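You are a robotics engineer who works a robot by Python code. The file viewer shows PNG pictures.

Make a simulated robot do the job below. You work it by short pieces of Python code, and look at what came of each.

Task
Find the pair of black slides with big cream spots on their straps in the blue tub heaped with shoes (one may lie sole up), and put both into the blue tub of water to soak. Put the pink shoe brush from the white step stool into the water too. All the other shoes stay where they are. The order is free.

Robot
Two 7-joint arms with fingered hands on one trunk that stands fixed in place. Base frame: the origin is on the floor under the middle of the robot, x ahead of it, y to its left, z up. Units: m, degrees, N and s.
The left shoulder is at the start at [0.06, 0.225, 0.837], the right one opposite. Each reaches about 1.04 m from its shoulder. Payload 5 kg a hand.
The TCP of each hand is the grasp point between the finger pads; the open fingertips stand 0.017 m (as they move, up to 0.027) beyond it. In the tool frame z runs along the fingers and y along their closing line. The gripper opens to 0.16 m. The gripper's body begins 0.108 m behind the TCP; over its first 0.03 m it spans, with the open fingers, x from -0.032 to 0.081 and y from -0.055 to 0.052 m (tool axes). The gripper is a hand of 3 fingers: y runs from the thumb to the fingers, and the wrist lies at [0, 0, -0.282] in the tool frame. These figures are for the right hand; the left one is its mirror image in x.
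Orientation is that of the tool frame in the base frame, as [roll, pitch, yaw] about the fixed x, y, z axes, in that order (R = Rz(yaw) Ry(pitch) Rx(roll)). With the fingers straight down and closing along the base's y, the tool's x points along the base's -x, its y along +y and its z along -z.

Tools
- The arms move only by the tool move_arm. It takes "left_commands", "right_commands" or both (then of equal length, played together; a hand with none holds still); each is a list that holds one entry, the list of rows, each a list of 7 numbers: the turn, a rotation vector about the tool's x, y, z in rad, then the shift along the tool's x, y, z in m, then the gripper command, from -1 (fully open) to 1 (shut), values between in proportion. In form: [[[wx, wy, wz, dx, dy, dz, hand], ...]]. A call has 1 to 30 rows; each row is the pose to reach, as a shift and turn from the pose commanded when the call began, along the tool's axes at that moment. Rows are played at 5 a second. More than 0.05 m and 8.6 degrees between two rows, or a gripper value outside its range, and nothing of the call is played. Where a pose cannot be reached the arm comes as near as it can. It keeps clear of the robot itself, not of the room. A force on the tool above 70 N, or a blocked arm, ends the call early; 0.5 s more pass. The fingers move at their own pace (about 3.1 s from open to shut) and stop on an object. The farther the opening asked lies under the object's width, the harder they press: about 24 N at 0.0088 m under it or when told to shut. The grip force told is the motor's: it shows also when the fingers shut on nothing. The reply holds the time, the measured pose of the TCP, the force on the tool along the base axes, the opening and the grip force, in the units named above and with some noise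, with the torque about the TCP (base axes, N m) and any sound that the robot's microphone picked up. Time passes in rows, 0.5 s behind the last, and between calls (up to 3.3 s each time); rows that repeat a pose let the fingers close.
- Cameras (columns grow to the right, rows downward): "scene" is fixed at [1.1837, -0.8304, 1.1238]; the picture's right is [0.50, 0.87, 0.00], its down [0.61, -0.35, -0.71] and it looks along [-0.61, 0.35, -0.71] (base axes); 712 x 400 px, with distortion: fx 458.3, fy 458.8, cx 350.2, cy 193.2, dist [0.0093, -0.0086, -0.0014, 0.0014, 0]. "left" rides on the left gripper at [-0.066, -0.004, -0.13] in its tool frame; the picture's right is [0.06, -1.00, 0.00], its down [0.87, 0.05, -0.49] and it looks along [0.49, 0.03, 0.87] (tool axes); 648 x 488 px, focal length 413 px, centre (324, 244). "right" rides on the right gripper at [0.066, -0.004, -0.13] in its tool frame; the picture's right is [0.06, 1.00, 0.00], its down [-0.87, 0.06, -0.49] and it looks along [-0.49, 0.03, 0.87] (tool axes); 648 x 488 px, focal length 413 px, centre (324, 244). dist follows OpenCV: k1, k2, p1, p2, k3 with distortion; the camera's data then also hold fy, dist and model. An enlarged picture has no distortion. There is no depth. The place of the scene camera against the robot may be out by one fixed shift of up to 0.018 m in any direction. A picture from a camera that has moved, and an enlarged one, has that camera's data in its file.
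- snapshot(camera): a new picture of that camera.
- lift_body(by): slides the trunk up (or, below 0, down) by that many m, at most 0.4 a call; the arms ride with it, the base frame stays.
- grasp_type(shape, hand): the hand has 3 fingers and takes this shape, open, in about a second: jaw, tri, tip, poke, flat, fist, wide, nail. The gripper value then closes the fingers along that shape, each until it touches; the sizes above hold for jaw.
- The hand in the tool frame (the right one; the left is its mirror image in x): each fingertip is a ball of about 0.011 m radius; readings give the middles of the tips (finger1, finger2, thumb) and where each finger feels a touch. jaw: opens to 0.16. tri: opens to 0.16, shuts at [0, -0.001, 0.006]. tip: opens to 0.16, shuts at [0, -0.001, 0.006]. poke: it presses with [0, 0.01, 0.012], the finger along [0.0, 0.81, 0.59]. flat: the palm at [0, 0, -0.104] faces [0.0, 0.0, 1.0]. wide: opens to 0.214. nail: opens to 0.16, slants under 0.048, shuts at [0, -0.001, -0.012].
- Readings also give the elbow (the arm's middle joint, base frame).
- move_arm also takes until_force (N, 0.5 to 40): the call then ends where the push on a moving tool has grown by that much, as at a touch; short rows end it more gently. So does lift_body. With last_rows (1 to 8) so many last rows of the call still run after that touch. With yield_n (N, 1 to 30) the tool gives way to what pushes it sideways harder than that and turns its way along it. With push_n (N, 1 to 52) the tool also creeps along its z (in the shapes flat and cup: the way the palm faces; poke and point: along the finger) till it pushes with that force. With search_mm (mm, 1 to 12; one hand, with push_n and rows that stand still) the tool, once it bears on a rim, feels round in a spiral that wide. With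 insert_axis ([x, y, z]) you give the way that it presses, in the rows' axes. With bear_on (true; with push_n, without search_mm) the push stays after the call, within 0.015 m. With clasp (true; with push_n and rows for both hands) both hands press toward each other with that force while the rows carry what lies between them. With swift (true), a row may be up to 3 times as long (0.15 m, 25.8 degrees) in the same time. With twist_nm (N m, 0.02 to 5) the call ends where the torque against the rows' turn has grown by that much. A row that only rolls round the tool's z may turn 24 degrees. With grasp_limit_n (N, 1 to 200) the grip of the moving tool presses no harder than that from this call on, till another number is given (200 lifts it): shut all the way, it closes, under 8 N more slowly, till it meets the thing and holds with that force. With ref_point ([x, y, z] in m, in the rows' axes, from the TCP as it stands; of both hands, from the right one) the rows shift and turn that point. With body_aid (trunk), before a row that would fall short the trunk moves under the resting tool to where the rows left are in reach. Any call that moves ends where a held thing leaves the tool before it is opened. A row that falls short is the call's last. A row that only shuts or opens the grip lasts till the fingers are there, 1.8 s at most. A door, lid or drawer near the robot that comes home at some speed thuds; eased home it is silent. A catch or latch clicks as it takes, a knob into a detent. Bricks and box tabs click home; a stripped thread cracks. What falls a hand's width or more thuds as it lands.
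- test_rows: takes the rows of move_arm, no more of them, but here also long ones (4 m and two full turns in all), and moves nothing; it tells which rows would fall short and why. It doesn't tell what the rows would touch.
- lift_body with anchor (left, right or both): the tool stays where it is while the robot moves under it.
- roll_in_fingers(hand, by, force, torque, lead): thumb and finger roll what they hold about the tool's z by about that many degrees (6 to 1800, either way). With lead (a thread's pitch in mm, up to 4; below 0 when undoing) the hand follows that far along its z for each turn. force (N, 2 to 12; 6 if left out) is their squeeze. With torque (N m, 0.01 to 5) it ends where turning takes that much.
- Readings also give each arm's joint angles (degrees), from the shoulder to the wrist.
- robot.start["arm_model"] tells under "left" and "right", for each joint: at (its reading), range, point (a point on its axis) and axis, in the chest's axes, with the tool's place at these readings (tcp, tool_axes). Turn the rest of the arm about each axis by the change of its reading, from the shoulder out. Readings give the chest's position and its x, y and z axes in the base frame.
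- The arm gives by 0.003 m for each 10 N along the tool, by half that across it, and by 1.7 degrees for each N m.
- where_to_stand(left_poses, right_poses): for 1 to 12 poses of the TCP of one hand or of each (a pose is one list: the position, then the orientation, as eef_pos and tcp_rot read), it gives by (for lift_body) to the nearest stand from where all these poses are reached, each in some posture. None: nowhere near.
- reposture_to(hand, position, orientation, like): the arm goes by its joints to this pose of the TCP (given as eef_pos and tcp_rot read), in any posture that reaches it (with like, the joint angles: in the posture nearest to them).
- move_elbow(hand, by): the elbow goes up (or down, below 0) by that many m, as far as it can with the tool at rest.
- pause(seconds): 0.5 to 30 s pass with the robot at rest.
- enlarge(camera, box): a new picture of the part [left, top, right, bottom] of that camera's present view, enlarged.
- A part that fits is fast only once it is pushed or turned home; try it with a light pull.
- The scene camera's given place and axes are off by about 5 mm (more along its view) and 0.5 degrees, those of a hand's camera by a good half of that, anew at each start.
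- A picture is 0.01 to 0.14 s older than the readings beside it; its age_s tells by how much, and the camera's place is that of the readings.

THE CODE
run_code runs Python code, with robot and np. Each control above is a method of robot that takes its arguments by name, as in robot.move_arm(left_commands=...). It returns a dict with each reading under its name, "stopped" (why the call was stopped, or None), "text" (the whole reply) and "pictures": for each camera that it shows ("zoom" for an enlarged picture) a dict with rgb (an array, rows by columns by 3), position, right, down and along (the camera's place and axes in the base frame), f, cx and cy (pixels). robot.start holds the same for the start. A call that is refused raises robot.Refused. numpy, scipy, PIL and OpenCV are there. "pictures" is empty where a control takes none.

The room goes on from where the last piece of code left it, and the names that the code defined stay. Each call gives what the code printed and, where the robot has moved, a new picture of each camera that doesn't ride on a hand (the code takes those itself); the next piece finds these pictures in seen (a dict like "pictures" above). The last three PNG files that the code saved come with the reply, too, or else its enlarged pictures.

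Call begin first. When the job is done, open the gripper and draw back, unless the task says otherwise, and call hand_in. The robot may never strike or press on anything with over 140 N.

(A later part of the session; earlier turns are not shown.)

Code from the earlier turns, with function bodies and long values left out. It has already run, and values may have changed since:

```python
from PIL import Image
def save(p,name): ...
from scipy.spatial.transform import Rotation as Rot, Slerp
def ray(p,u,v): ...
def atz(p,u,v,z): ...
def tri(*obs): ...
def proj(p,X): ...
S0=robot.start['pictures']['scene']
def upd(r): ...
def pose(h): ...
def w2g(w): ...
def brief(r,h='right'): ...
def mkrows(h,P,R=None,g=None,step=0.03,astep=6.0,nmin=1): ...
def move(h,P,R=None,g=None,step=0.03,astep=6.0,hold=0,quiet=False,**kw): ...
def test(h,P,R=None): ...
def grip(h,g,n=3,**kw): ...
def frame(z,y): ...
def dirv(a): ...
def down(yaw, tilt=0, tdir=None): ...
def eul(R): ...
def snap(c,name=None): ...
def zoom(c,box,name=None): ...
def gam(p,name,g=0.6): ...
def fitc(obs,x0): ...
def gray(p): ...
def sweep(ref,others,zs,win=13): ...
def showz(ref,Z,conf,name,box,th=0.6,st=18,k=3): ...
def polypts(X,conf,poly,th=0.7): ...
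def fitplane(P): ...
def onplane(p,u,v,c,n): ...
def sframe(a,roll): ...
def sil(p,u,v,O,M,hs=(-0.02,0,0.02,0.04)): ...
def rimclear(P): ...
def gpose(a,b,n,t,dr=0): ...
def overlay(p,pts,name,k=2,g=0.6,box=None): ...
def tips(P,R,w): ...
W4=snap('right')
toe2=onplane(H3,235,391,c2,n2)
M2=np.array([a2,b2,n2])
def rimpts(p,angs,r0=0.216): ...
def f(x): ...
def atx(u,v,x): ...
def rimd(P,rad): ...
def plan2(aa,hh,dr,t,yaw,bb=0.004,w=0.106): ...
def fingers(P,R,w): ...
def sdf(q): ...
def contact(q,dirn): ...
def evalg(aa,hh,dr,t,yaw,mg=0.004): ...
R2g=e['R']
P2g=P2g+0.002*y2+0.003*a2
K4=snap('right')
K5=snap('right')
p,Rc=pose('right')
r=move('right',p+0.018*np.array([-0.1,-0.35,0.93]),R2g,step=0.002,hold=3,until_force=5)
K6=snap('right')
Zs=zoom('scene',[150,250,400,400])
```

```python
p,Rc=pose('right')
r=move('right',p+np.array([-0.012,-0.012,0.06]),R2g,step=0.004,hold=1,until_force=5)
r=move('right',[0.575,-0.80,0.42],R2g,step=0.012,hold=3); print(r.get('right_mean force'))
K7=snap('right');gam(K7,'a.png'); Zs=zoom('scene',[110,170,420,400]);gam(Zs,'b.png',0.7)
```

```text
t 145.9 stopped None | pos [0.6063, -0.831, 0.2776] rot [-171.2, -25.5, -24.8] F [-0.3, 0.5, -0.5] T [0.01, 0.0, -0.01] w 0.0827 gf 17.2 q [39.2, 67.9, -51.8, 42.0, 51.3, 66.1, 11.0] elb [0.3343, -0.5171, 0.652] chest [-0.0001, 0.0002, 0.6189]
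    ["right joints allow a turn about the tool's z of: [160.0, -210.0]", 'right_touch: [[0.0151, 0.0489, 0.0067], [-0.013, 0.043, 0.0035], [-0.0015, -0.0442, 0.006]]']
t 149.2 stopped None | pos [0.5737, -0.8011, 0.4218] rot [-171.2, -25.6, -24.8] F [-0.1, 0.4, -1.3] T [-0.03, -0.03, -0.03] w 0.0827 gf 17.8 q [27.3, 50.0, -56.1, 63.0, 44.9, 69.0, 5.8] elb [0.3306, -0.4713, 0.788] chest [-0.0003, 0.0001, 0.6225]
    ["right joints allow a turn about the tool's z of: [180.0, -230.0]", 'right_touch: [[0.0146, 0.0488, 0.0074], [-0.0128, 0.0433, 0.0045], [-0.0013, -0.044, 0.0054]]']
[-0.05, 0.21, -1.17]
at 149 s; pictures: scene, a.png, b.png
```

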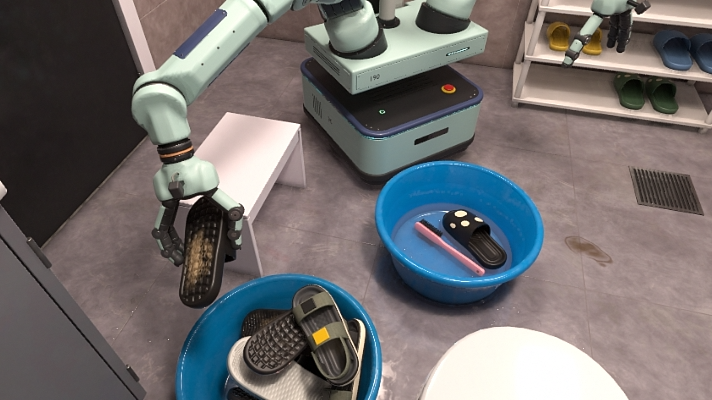

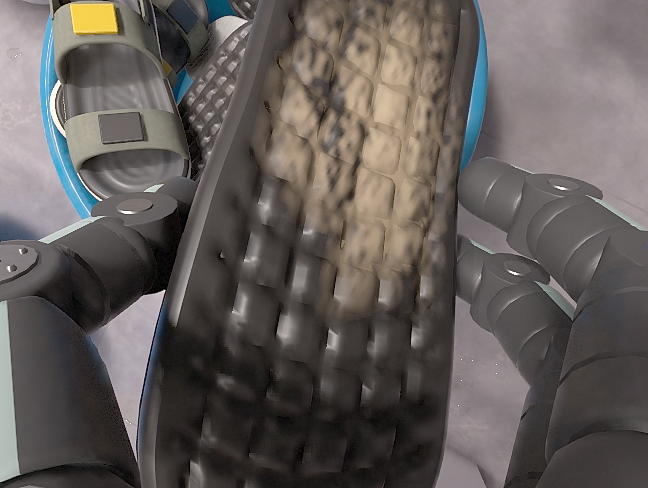

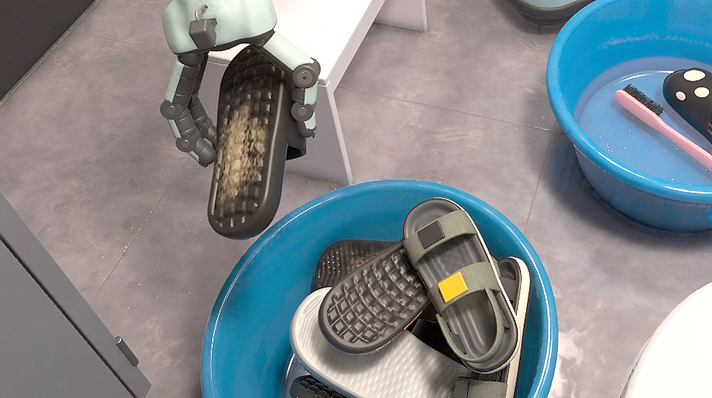

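```python
Rc=Rot.from_euler('z',15,degrees=True)*R2g
r=move('right',[0.60,-0.50,0.47],Rc,step=0.02,astep=3)
Rc=Rot.from_euler('z',24,degrees=True)*R2g
test('right',[0.60,-0.22,0.50],Rc)
r=move('right',[0.60,-0.22,0.50],Rc,step=0.02,astep=3,hold=2)
test('left',[0.58,0.22,0.5],down(90))
r=move('left',[0.58,0.22,0.5],down(90))
test('left',[0.60,0.08,0.40],down(90,72,-90))
```

```text
t 152.8 stopped None | pos [0.6003, -0.4992, 0.4685] rot [-171.5, -25.9, -10.0] F [-0.8, 0.3, -1.4] T [0.0, 0.0, -0.04] w 0.083 gf 17.7 q [-15.6, 31.8, -62.4, 106.3, 46.2, 44.1, 5.4] elb [0.2878, -0.3125, 0.9421] chest [0.0008, -0.0008, 0.6211]
    ["right joints allow a turn about the tool's z of: [200.0, -270.0]", 'right_touch: [[0.0154, 0.0488, 0.0062], [-0.0128, 0.0433, 0.004], [-0.0023, -0.0437, 0.0061]]']
every row is in reach
right fingertips at the last pose, as now bent (base frame): [[0.618, -0.275, 0.494], [0.591, -0.268, 0.482], [0.599, -0.168, 0.504]]
t 156.4 stopped None | pos [0.5995, -0.2186, 0.4999] rot [-170.9, -25.6, -1.0] F [-0.1, -0.8, -0.3] T [0.04, 0.0, -0.01] w 0.083 gf 18.5 q [-54.7, 33.7, -68.4, 121.2, 48.5, 31.7, 26.4] elb [0.2254, -0.1768, 0.986] chest [0.0008, -0.0007, 0.6213]
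    ["right joints allow a turn about the tool's z of: [180.0, -290.0]", 'right_touch: [[0.0142, 0.0493, 0.0075], [-0.013, 0.0428, 0.004], [-0.0018, -0.0442, 0.0059]]']
every row is in reach
left fingertips at the last pose, as now bent (base frame): [[0.489, 0.234, 0.494], [0.489, 0.204, 0.494], [0.672, 0.219, 0.495]]
t 159.8 stopped None | pos [0.58, 0.2192, 0.5009] rot [179.7, -0.1, -89.6] F [-1.0, -0.1, 0.0] T [-0.02, -0.02, -0.04] w 0.16 gf 0.0 q [-47.2, 41.9, -60.2, 100.0, 1.1, 65.4, 147.2] elb [0.2794, 0.1496, 0.9526] chest [0.0008, -0.0007, 0.6213]
    ["left joints allow a turn about the tool's z of: [360.0, -120.0]"]
every row is in reach
left fingertips at the last pose, as now bent (base frame): [[0.509, 0.08, 0.382], [0.509, 0.071, 0.411], [0.692, 0.075, 0.398]]
at 160 s; pictures: scene
```

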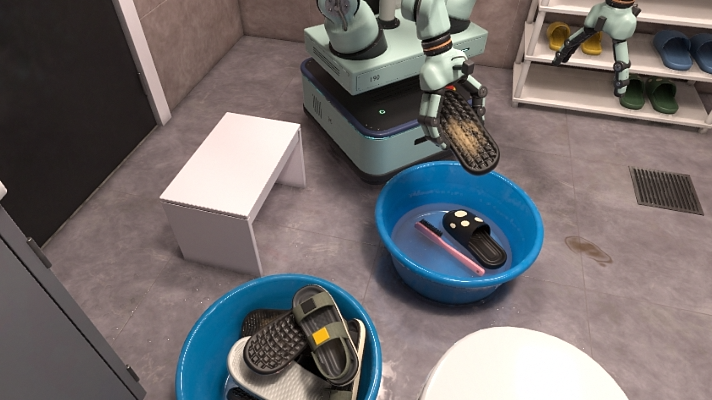

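```python
r=move('left',[0.58,0.03,0.37],down(90,72,-90),step=0.02,astep=5,hold=2)
L2=snap('left');gam(L2,'a.png',0.7)
u,v=proj(L2,[0.6,-0.21,0.48]);print(u,v)
Zl=zoom('left',[int(u-160),int(max(0,v-120)),int(u+160),int(max(0,v-120))+240]);gam(Zl,'b.png',0.7)
```

```text
t 163.3 stopped None | pos [0.5805, 0.0317, 0.3687] rot [-179.1, -71.9, -91.4] F [0.7, -0.3, 0.4] T [0.02, 0.01, 0.0] w 0.16 gf 0.2 q [4.5, 58.7, -12.4, 98.6, 46.2, 81.1, 89.1] elb [0.4209, 0.3177, 0.7721] chest [0.0008, -0.0007, 0.6214]
    ["left joints allow a turn about the tool's z of: [350.0, -130.0]"]
357.4716037586878 299.72577769392706
at 163 s; pictures: scene, a.png, b.png
```

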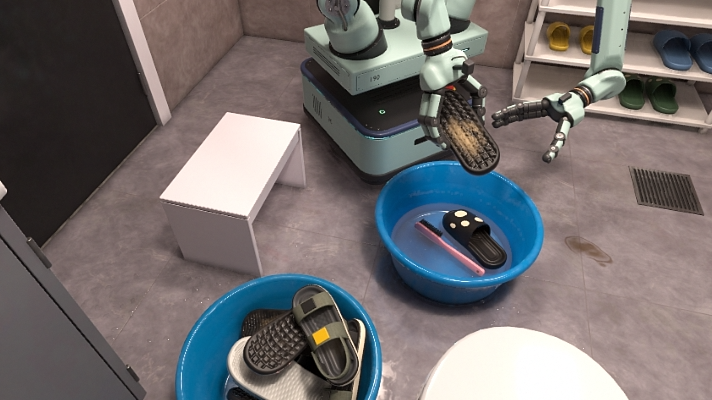

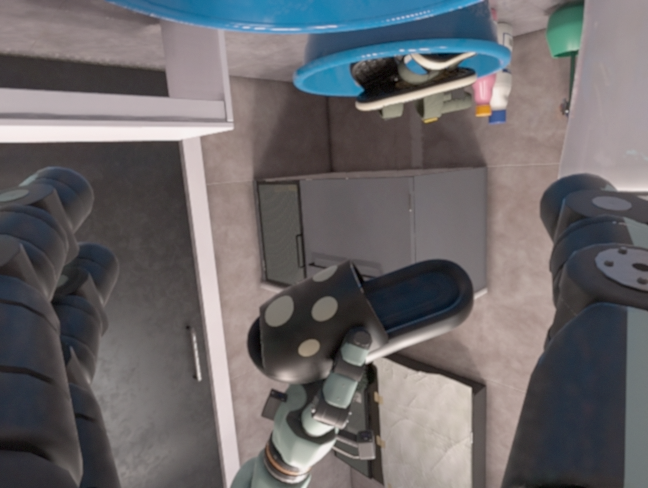

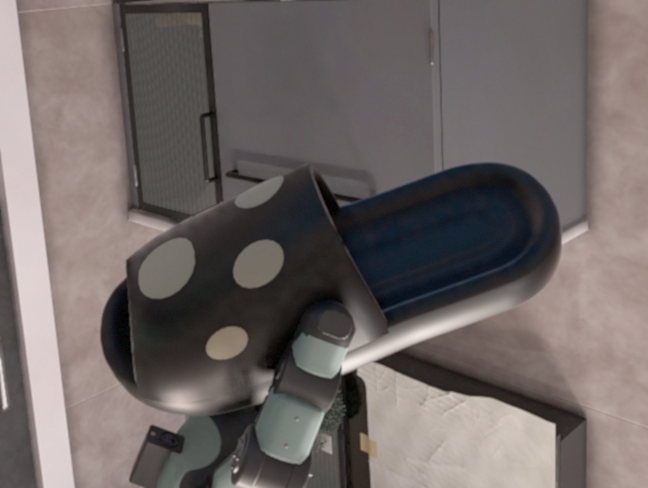

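```python
r=move('left',[0.55,0.25,0.55],down(60),step=0.03,astep=6)
# slide frame in tool frame
Ms=R2g.inv().as_matrix()@M2.T; Os=R2g.inv().apply(toe2-np.array([0.6185,-0.8136,0.1994]))
ad=dirv(4)*np.cos(np.radians(6))+np.array([0,0,-np.sin(np.radians(6))]); bd,nd=sframe(ad,4)
Md=np.column_stack([ad,bd,nd]); Rp2=Rot.from_matrix(Md@Ms.T); print(Rp2.as_matrix(),np.linalg.det(Md),np.linalg.det(Ms))
cen=Rp2.apply(Os+Ms@np.array([0.114,0.005,0]))
Pp=np.array([0.603,-0.242,0.078])-cen;print(Pp)
for nm,q in [('toe',[0,0,-0.015]),('heel',[0.228,0.01,-0.028]),('straptop',[0.12,0.005,-0.07]),('r',[0.06,0.052,-0.015]),('l',[0.06,-0.045,-0.015])]:
    Q=Pp+Rp2.apply(Os+Ms@np.array(q));print(nm,Q,np.linalg.norm(Q[:2]-[0.598,-0.157]))
def wallclear(Q,rad):
    d=np.linalg.norm(Q[:2]-[0.598,-0.157]);z=Q[2]
    if z<0.188: return (0.175+(z-0.056)*0.25-d)*0.97-rad
    return np.hypot(max(0.208-d,0),z-0.188)-rad
F=fingers(Pp,Rp2,0.115)
print({k:round(min(wallclear(q,r_) for q,r_ in F[k]),3) for k in F})
print([round(wallclear(Pp+Rp2.apply(q),0),3) for q in [(-0.035,0.057,-0.11),(-0.035,0.057,-0.167),(-0.06,0.03,-0.18),(-0.05,0.03,-0.23),(-0.06,0.03,-0.28)]])
test('right',Pp+[0,0,0.26],Rp2)
r=move('right',Pp+[0,0,0.26],Rp2,step=0.02,astep=3,hold=2)
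test('right',Pp,Rp2)
snap('right','a.png'); Zs=zoom('scene',[350,90,600,310],'b.png')
```

```text
t 166.5 stopped None | pos [0.5463, 0.2497, 0.5506] rot [-180.0, 0.1, -119.7] F [-0.1, -0.7, -0.5] T [-0.01, -0.01, 0.02] w 0.16 gf 0.0 q [-44.2, 26.9, -50.6, 103.4, -18.2, 67.7, 128.7] elb [0.2277, 0.2307, 0.9854] chest [0.0008, -0.0007, 0.6213]
    ["left joints allow a turn about the tool's z of: [320.0, -160.0]"]
[[ 0.8198  0.1929  0.5392]
 [ 0.3032 -0.945  -0.1229]
 [ 0.4858  0.2642 -0.8332]] -0.9999999999999997 -1.0000000000000007
[ 0.5993 -0.2399  0.0586]
toe [ 0.488  -0.244   0.0754] 0.14027823530388223
heel [ 0.7134 -0.2373  0.038 ] 0.14057197465164017
straptop [ 0.6013 -0.2372  0.0079] 0.08029096836496277
r [ 0.5507 -0.2916  0.0655] 0.14266806098775675
l [ 0.5447 -0.195   0.0722] 0.06549428061176216
{'f1': np.float64(0.022), 'f2': np.float64(0.012), 'th': np.float64(0.12)}
[np.float64(0.043), np.float64(0.043), np.float64(0.031), np.float64(0.051), np.float64(0.083)]
every row is in reach
right fingertips at the last pose, as now bent (base frame): [[0.626, -0.291, 0.337], [0.6, -0.293, 0.32], [0.591, -0.191, 0.301]]
t 169.4 stopped None | pos [0.5972, -0.2399, 0.3163] rot [162.6, -28.9, 20.4] F [0.9, -0.6, -0.7] T [0.01, 0.01, -0.01] w 0.0835 gf 17.6 q [-3.8, 41.8, -5.6, 130.0, 48.8, -38.3, 38.2] elb [0.3557, -0.3025, 0.8836] chest [0.0008, -0.0007, 0.6214]
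    ["right joints allow a turn about the tool's z of: [160.0, -360.0]", 'right_touch: [[0.0149, 0.0489, 0.0067], [-0.0123, 0.0419, 0.0045], [-0.0012, -0.044, 0.0071]]']
every row is in reach
right fingertips at the last pose, as now bent (base frame): [[0.628, -0.29, 0.079], [0.602, -0.294, 0.063], [0.594, -0.193, 0.044]]
at 169 s; pictures: scene, a.png, b.png
```

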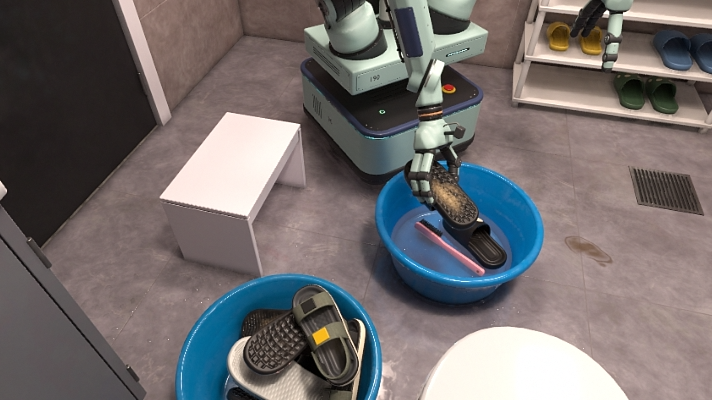

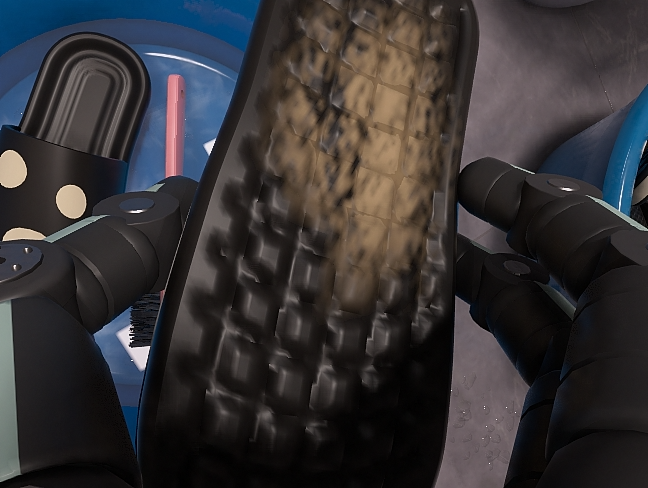

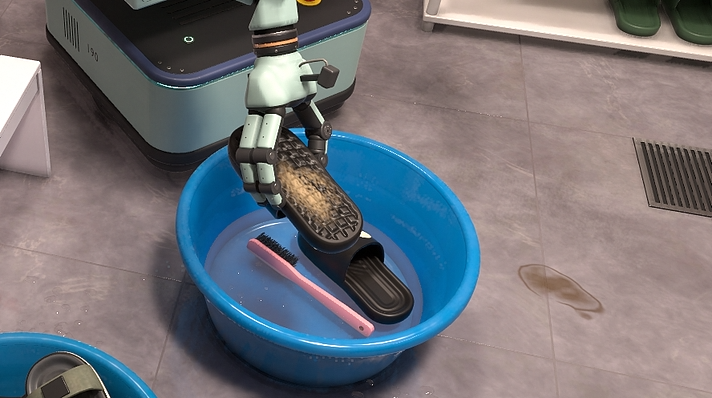

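```python
Rn=snap('right')
print('handle end',atz(Rn,176,76,0.055),atz(Zs,371,330,0.05),'mid',atz(Rn,173,170,0.055),'head',atz(Zs,250,242,0.05),'W4 head',atz(W4,358,353,0.055),atz(W4,325,92,0.055))
print('slide1',atz(Rn,150,90,0.06),atz(Rn,130,160,0.06))
```

```text
handle end [ 0.7223 -0.1415  0.055 ] [ 0.7157 -0.13    0.05  ] mid [ 0.6387 -0.1612  0.055 ] head [ 0.4734 -0.1871  0.05  ] W4 head [ 0.4803 -0.1984  0.055 ] [ 0.7234 -0.1419  0.055 ]
slide1 [ 0.7005 -0.1251  0.06  ] [ 0.6355 -0.1257  0.06  ]
at 169 s; pictures: none, as the robot has not moved
```

```python
Rp3=Rot.from_euler('z',5,degrees=True)*Rp2
Pq=Pp+[0.006,-0.003,0]
F=fingers(Pq,Rp3,0.112);print({k:round(min(wallclear(q,r_) for q,r_ in F[k]),3) for k in F},[round(wallclear(Pq+Rp3.apply(q),0),3) for q in [(-0.035,0.057,-0.11),(-0.035,0.057,-0.167),(-0.06,0.03,-0.18),(-0.05,0.03,-0.23)]])
r=move('right',Pq+[0,0.002,0.12],Rp3,step=0.015,hold=1)
r=move('right',Pq+[0,0,0.004],Rp3,step=0.005,hold=3,until_force=3);print(r.get('right_mean force'))
snap('right','a.png'); Zs=zoom('scene',[350,120,570,310],'b.png')
```

```text
{'f1': np.float64(0.02), 'f2': np.float64(0.01), 'th': np.float64(0.118)} [np.float64(0.039), np.float64(0.04), np.float64(0.028), np.float64(0.05)]
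t 171.9 stopped None | pos [0.6066, -0.2411, 0.1822] rot [162.4, -29.0, 25.5] F [0.2, 0.3, -1.2] T [-0.04, 0.01, 0.03] w 0.0835 gf 17.9 q [7.1, 60.9, -2.5, 120.8, 34.2, -48.2, 46.7] elb [0.4288, -0.3243, 0.7561] chest [0.0008, -0.0007, 0.6214]
    ["right joints allow a turn about the tool's z of: [200.0, -360.0]", 'right_touch: [[0.0145, 0.0488, 0.0063], [-0.0128, 0.043, 0.0046], [-0.0024, -0.0434, 0.0073]]']
t 177.4 stopped None | pos [0.6058, -0.2439, 0.0622] rot [162.0, -29.2, 25.3] F [0.4, 1.3, 0.4] T [-0.01, -0.01, 0.0] w 0.0836 gf 18.2 q [13.0, 77.2, -2.5, 108.3, 29.3, -53.2, 50.0] elb [0.449, -0.3285, 0.6348] chest [0.0008, -0.0007, 0.6214]
    ["right joints allow a turn about the tool's z of: [200.0, -340.0]", 'right_touch: [[0.0151, 0.0492, 0.0069], [-0.0136, 0.042, 0.0028], [-0.0016, -0.0433, 0.0071]]']
[-0.17, -0.02, -0.43]
at 177 s; pictures: scene, a.png, b.png
```

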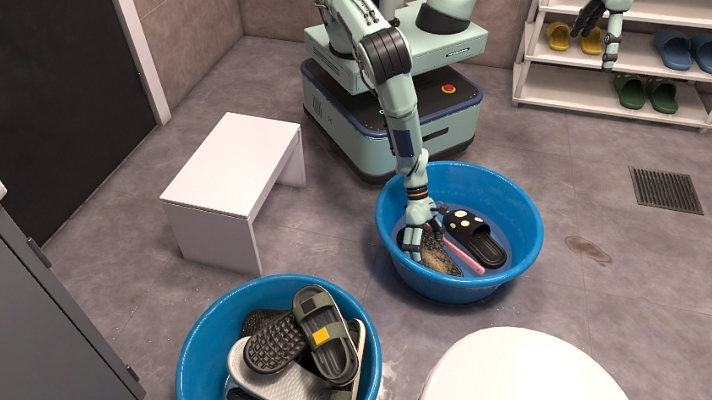

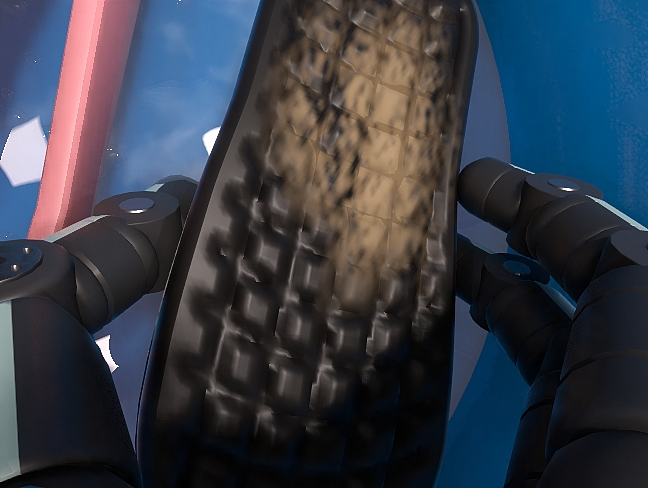

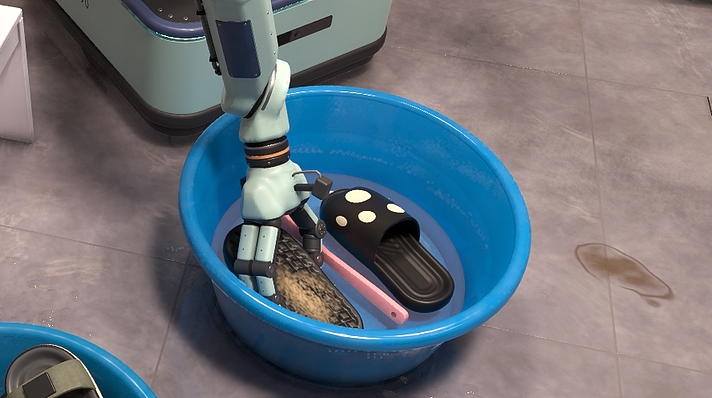

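```python
r=move('right',Pq+[0,0.001,0.001],Rp3,step=0.002,hold=2,until_force=2.5)
r=grip('right',w2g(0.114),n=6);print(r.get('right_mean force'))
snap('right','a.png')
p,_=pose('right'); zt=Rp3.apply([0,0,1]); yt=Rp3.apply([0,1,0])
u_=np.array([-0.25,0,1.]);u_-=yt*(u_@yt);u_/=np.linalg.norm(u_);print(u_)
r=move('right',p+0.075*u_,Rp3,step=0.006,hold=1);print(r.get('right_touch'))
snap('right','b.png'); Zs=zoom('scene',[350,120,570,310],'c.png')
```

```text
t 178.4 stopped stopped in row 2 (right hand): the force on the tool changed by as much as was asked; the commanded pose now lies on the row's line, as far along as the tool got | pos [0.6062, -0.2437, 0.0619] rot [162.1, -29.0, 25.4] F [0.4, 0.4, 0.0] T [-0.01, -0.02, -0.02] w 0.0829 gf 18.1 q [13.0, 77.3, -2.5, 108.2, 29.4, -53.2, 49.9] elb [0.4491, -0.3293, 0.637] chest [0.0008, -0.0007, 0.6214]
    ["right joints allow a turn about the tool's z of: [200.0, -340.0]", "stopped in row 2 (right hand): the force on the tool changed by as much as was asked; the commanded pose now lies on the row's line, as far along as the tool got", 'right_touch: [[0.0153, 0.0486, 0.0071], [-0.0134, 0.043, 0.004], [-0.002, -0.044, 0.0052]]']
t 180.5 stopped None | pos [0.6063, -0.2436, 0.0618] rot [162.2, -29.1, 25.3] F [-1.1, -0.3, -0.3] T [0.02, 0.01, 0.0] w 0.1133 gf 0.0 q [13.0, 77.3, -2.5, 108.2, 29.3, -53.1, 49.9] elb [0.4491, -0.3293, 0.637] chest [0.0008, -0.0007, 0.6214]
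    ["right joints allow a turn about the tool's z of: [200.0, -340.0]"]
[-0.04, -0.05, 0.18]
[-0.3001  0.1787  0.937 ]
t 183.5 stopped None | pos [0.5848, -0.2311, 0.1327] rot [162.5, -29.0, 25.2] F [0.1, 1.1, 0.7] T [-0.01, 0.01, -0.02] w 0.1134 gf 0.1 q [9.7, 68.1, -1.4, 119.9, 33.5, -55.7, 50.8] elb [0.4426, -0.3268, 0.7023] chest [0.0008, -0.0007, 0.6214]
    ["right joints allow a turn about the tool's z of: [200.0, -350.0]"]
None
at 184 s; pictures: scene, a.png, b.png, c.png
```

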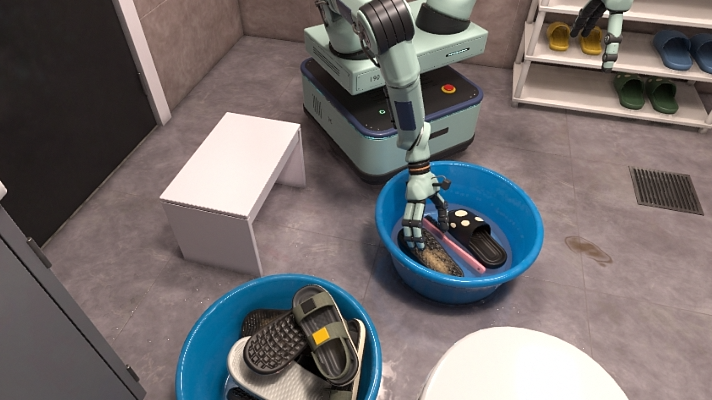

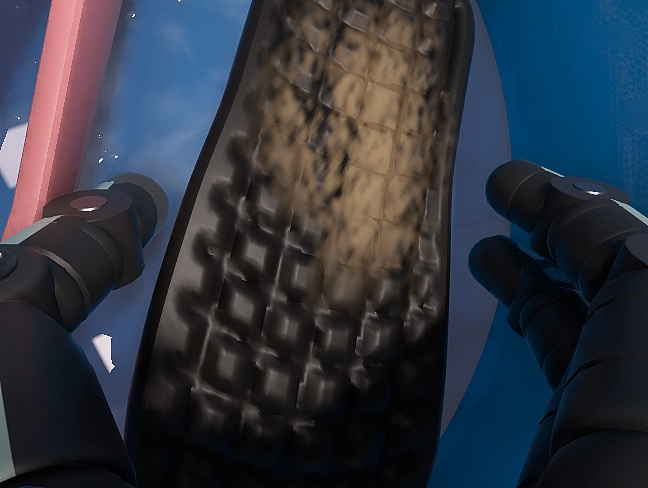

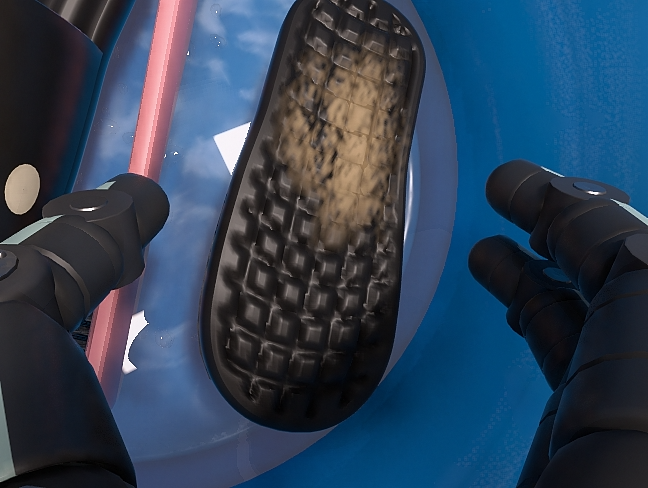

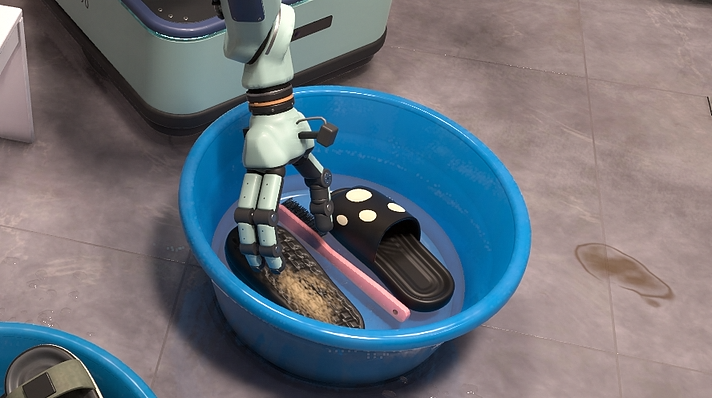

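```python
r=move('right',[0.575,-0.20,0.30],Rp3,step=0.02)
r=move('right',[0.58,-0.17,0.34],down(183,30,3),g=-1.0,step=0.02,astep=4,hold=4)
r=upd(robot.pause(seconds=3))
E1=snap('right');gam(E1,'a.png',0.75)
r=move('right',[0.50,-0.42,0.55],down(175,20,-5),step=0.025,hold=2)
Sn=snap('scene')
a=np.asarray(S0['rgb']).astype(float);b=np.asarray(Sn['rgb']).astype(float)
box=(150,250,400,400)
ims=[Image.fromarray(((x/255)**0.7*255).astype(np.uint8)).crop(box).resize((750,450),Image.BICUBIC) for x in (a,b)]
o=Image.new('RGB',(750,900));o.paste(ims[0],(0,0));o.paste(ims[1],(0,450));o.save('b.png')
Zs=zoom('scene',[350,120,570,310],'c.png')
```

```text
t 185.8 stopped None | pos [0.575, -0.2005, 0.2997] rot [162.6, -29.0, 25.1] F [-0.6, 0.1, 0.3] T [0.02, -0.02, -0.01] w 0.1134 gf 0.1 q [-4.0, 45.1, -2.0, 133.2, 47.2, -44.6, 42.0] elb [0.3694, -0.2956, 0.8686] chest [0.0008, -0.0007, 0.6214]
    ["right joints allow a turn about the tool's z of: [160.0, -360.0]"]
t 187.8 stopped None | pos [0.5795, -0.1698, 0.3428] rot [-180.0, -30.3, 3.0] F [-0.1, -0.4, 0.1] T [-0.01, 0.0, 0.01] w 0.1598 gf 0.0 q [-3.0, 38.2, 2.3, 131.9, 53.5, -32.4, 47.2] elb [0.3389, -0.3091, 0.9003] chest [0.0008, -0.0007, 0.6214]
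    ["right joints allow a turn about the tool's z of: [140.0, -360.0]"]
t 194.8 stopped None | pos [0.5009, -0.4213, 0.5463] rot [179.9, -19.8, -5.0] F [0.6, -0.4, 0.3] T [-0.01, -0.01, 0.04] w 0.1598 gf 0.1 q [-62.5, 24.6, -97.4, 121.8, 18.6, 40.8, 31.5] elb [0.1704, -0.233, 1.0088] chest [0.0007, -0.0007, 0.6213]
    ["right joints allow a turn about the tool's z of: [240.0, -250.0]"]
at 195 s; pictures: scene, a.png, b.png, c.png
```

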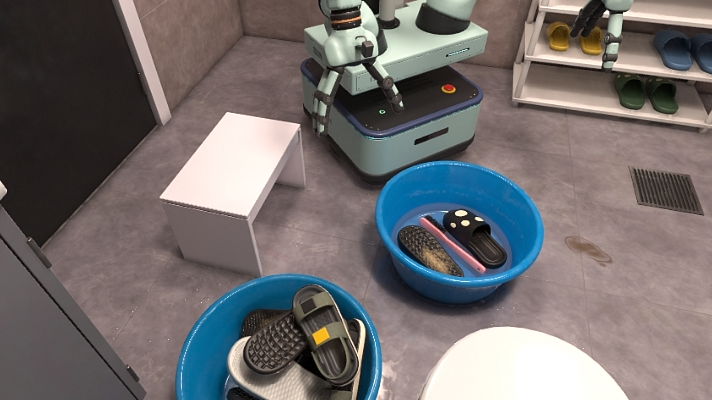

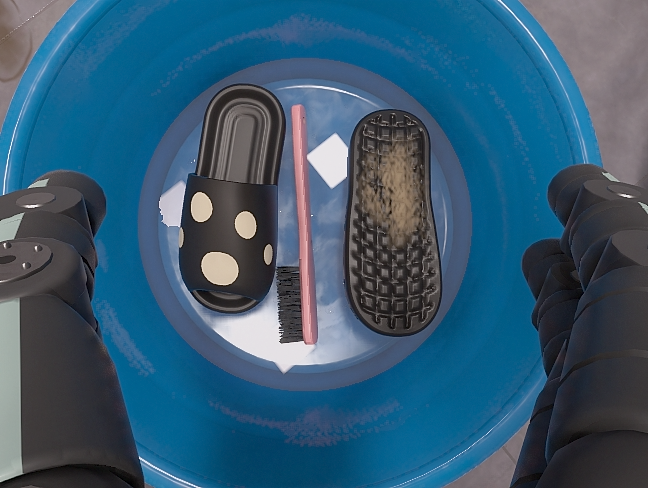

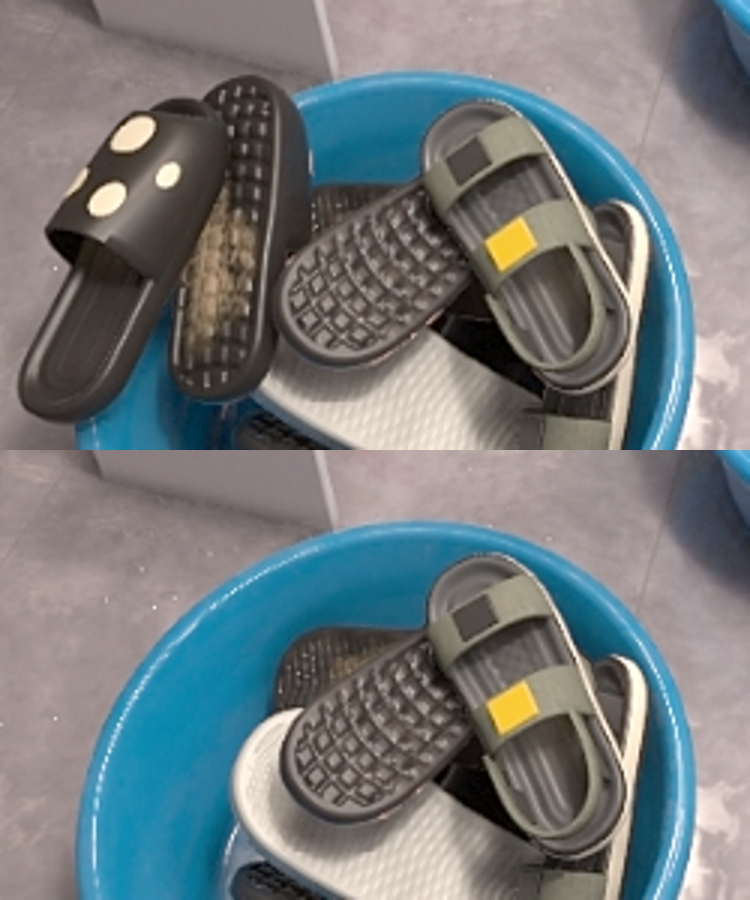

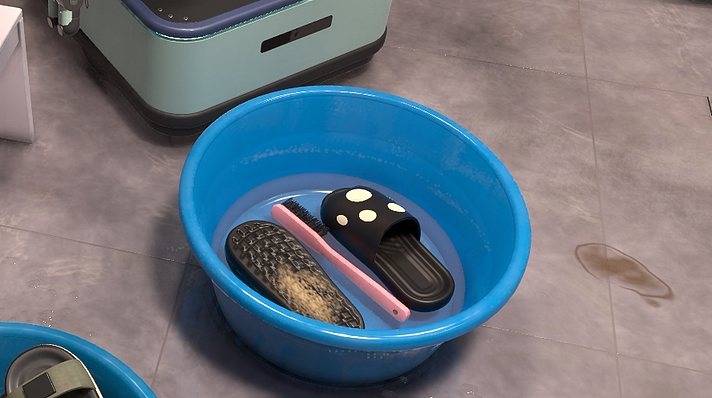

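Request:
hand_in()

```text
Handed in.
```

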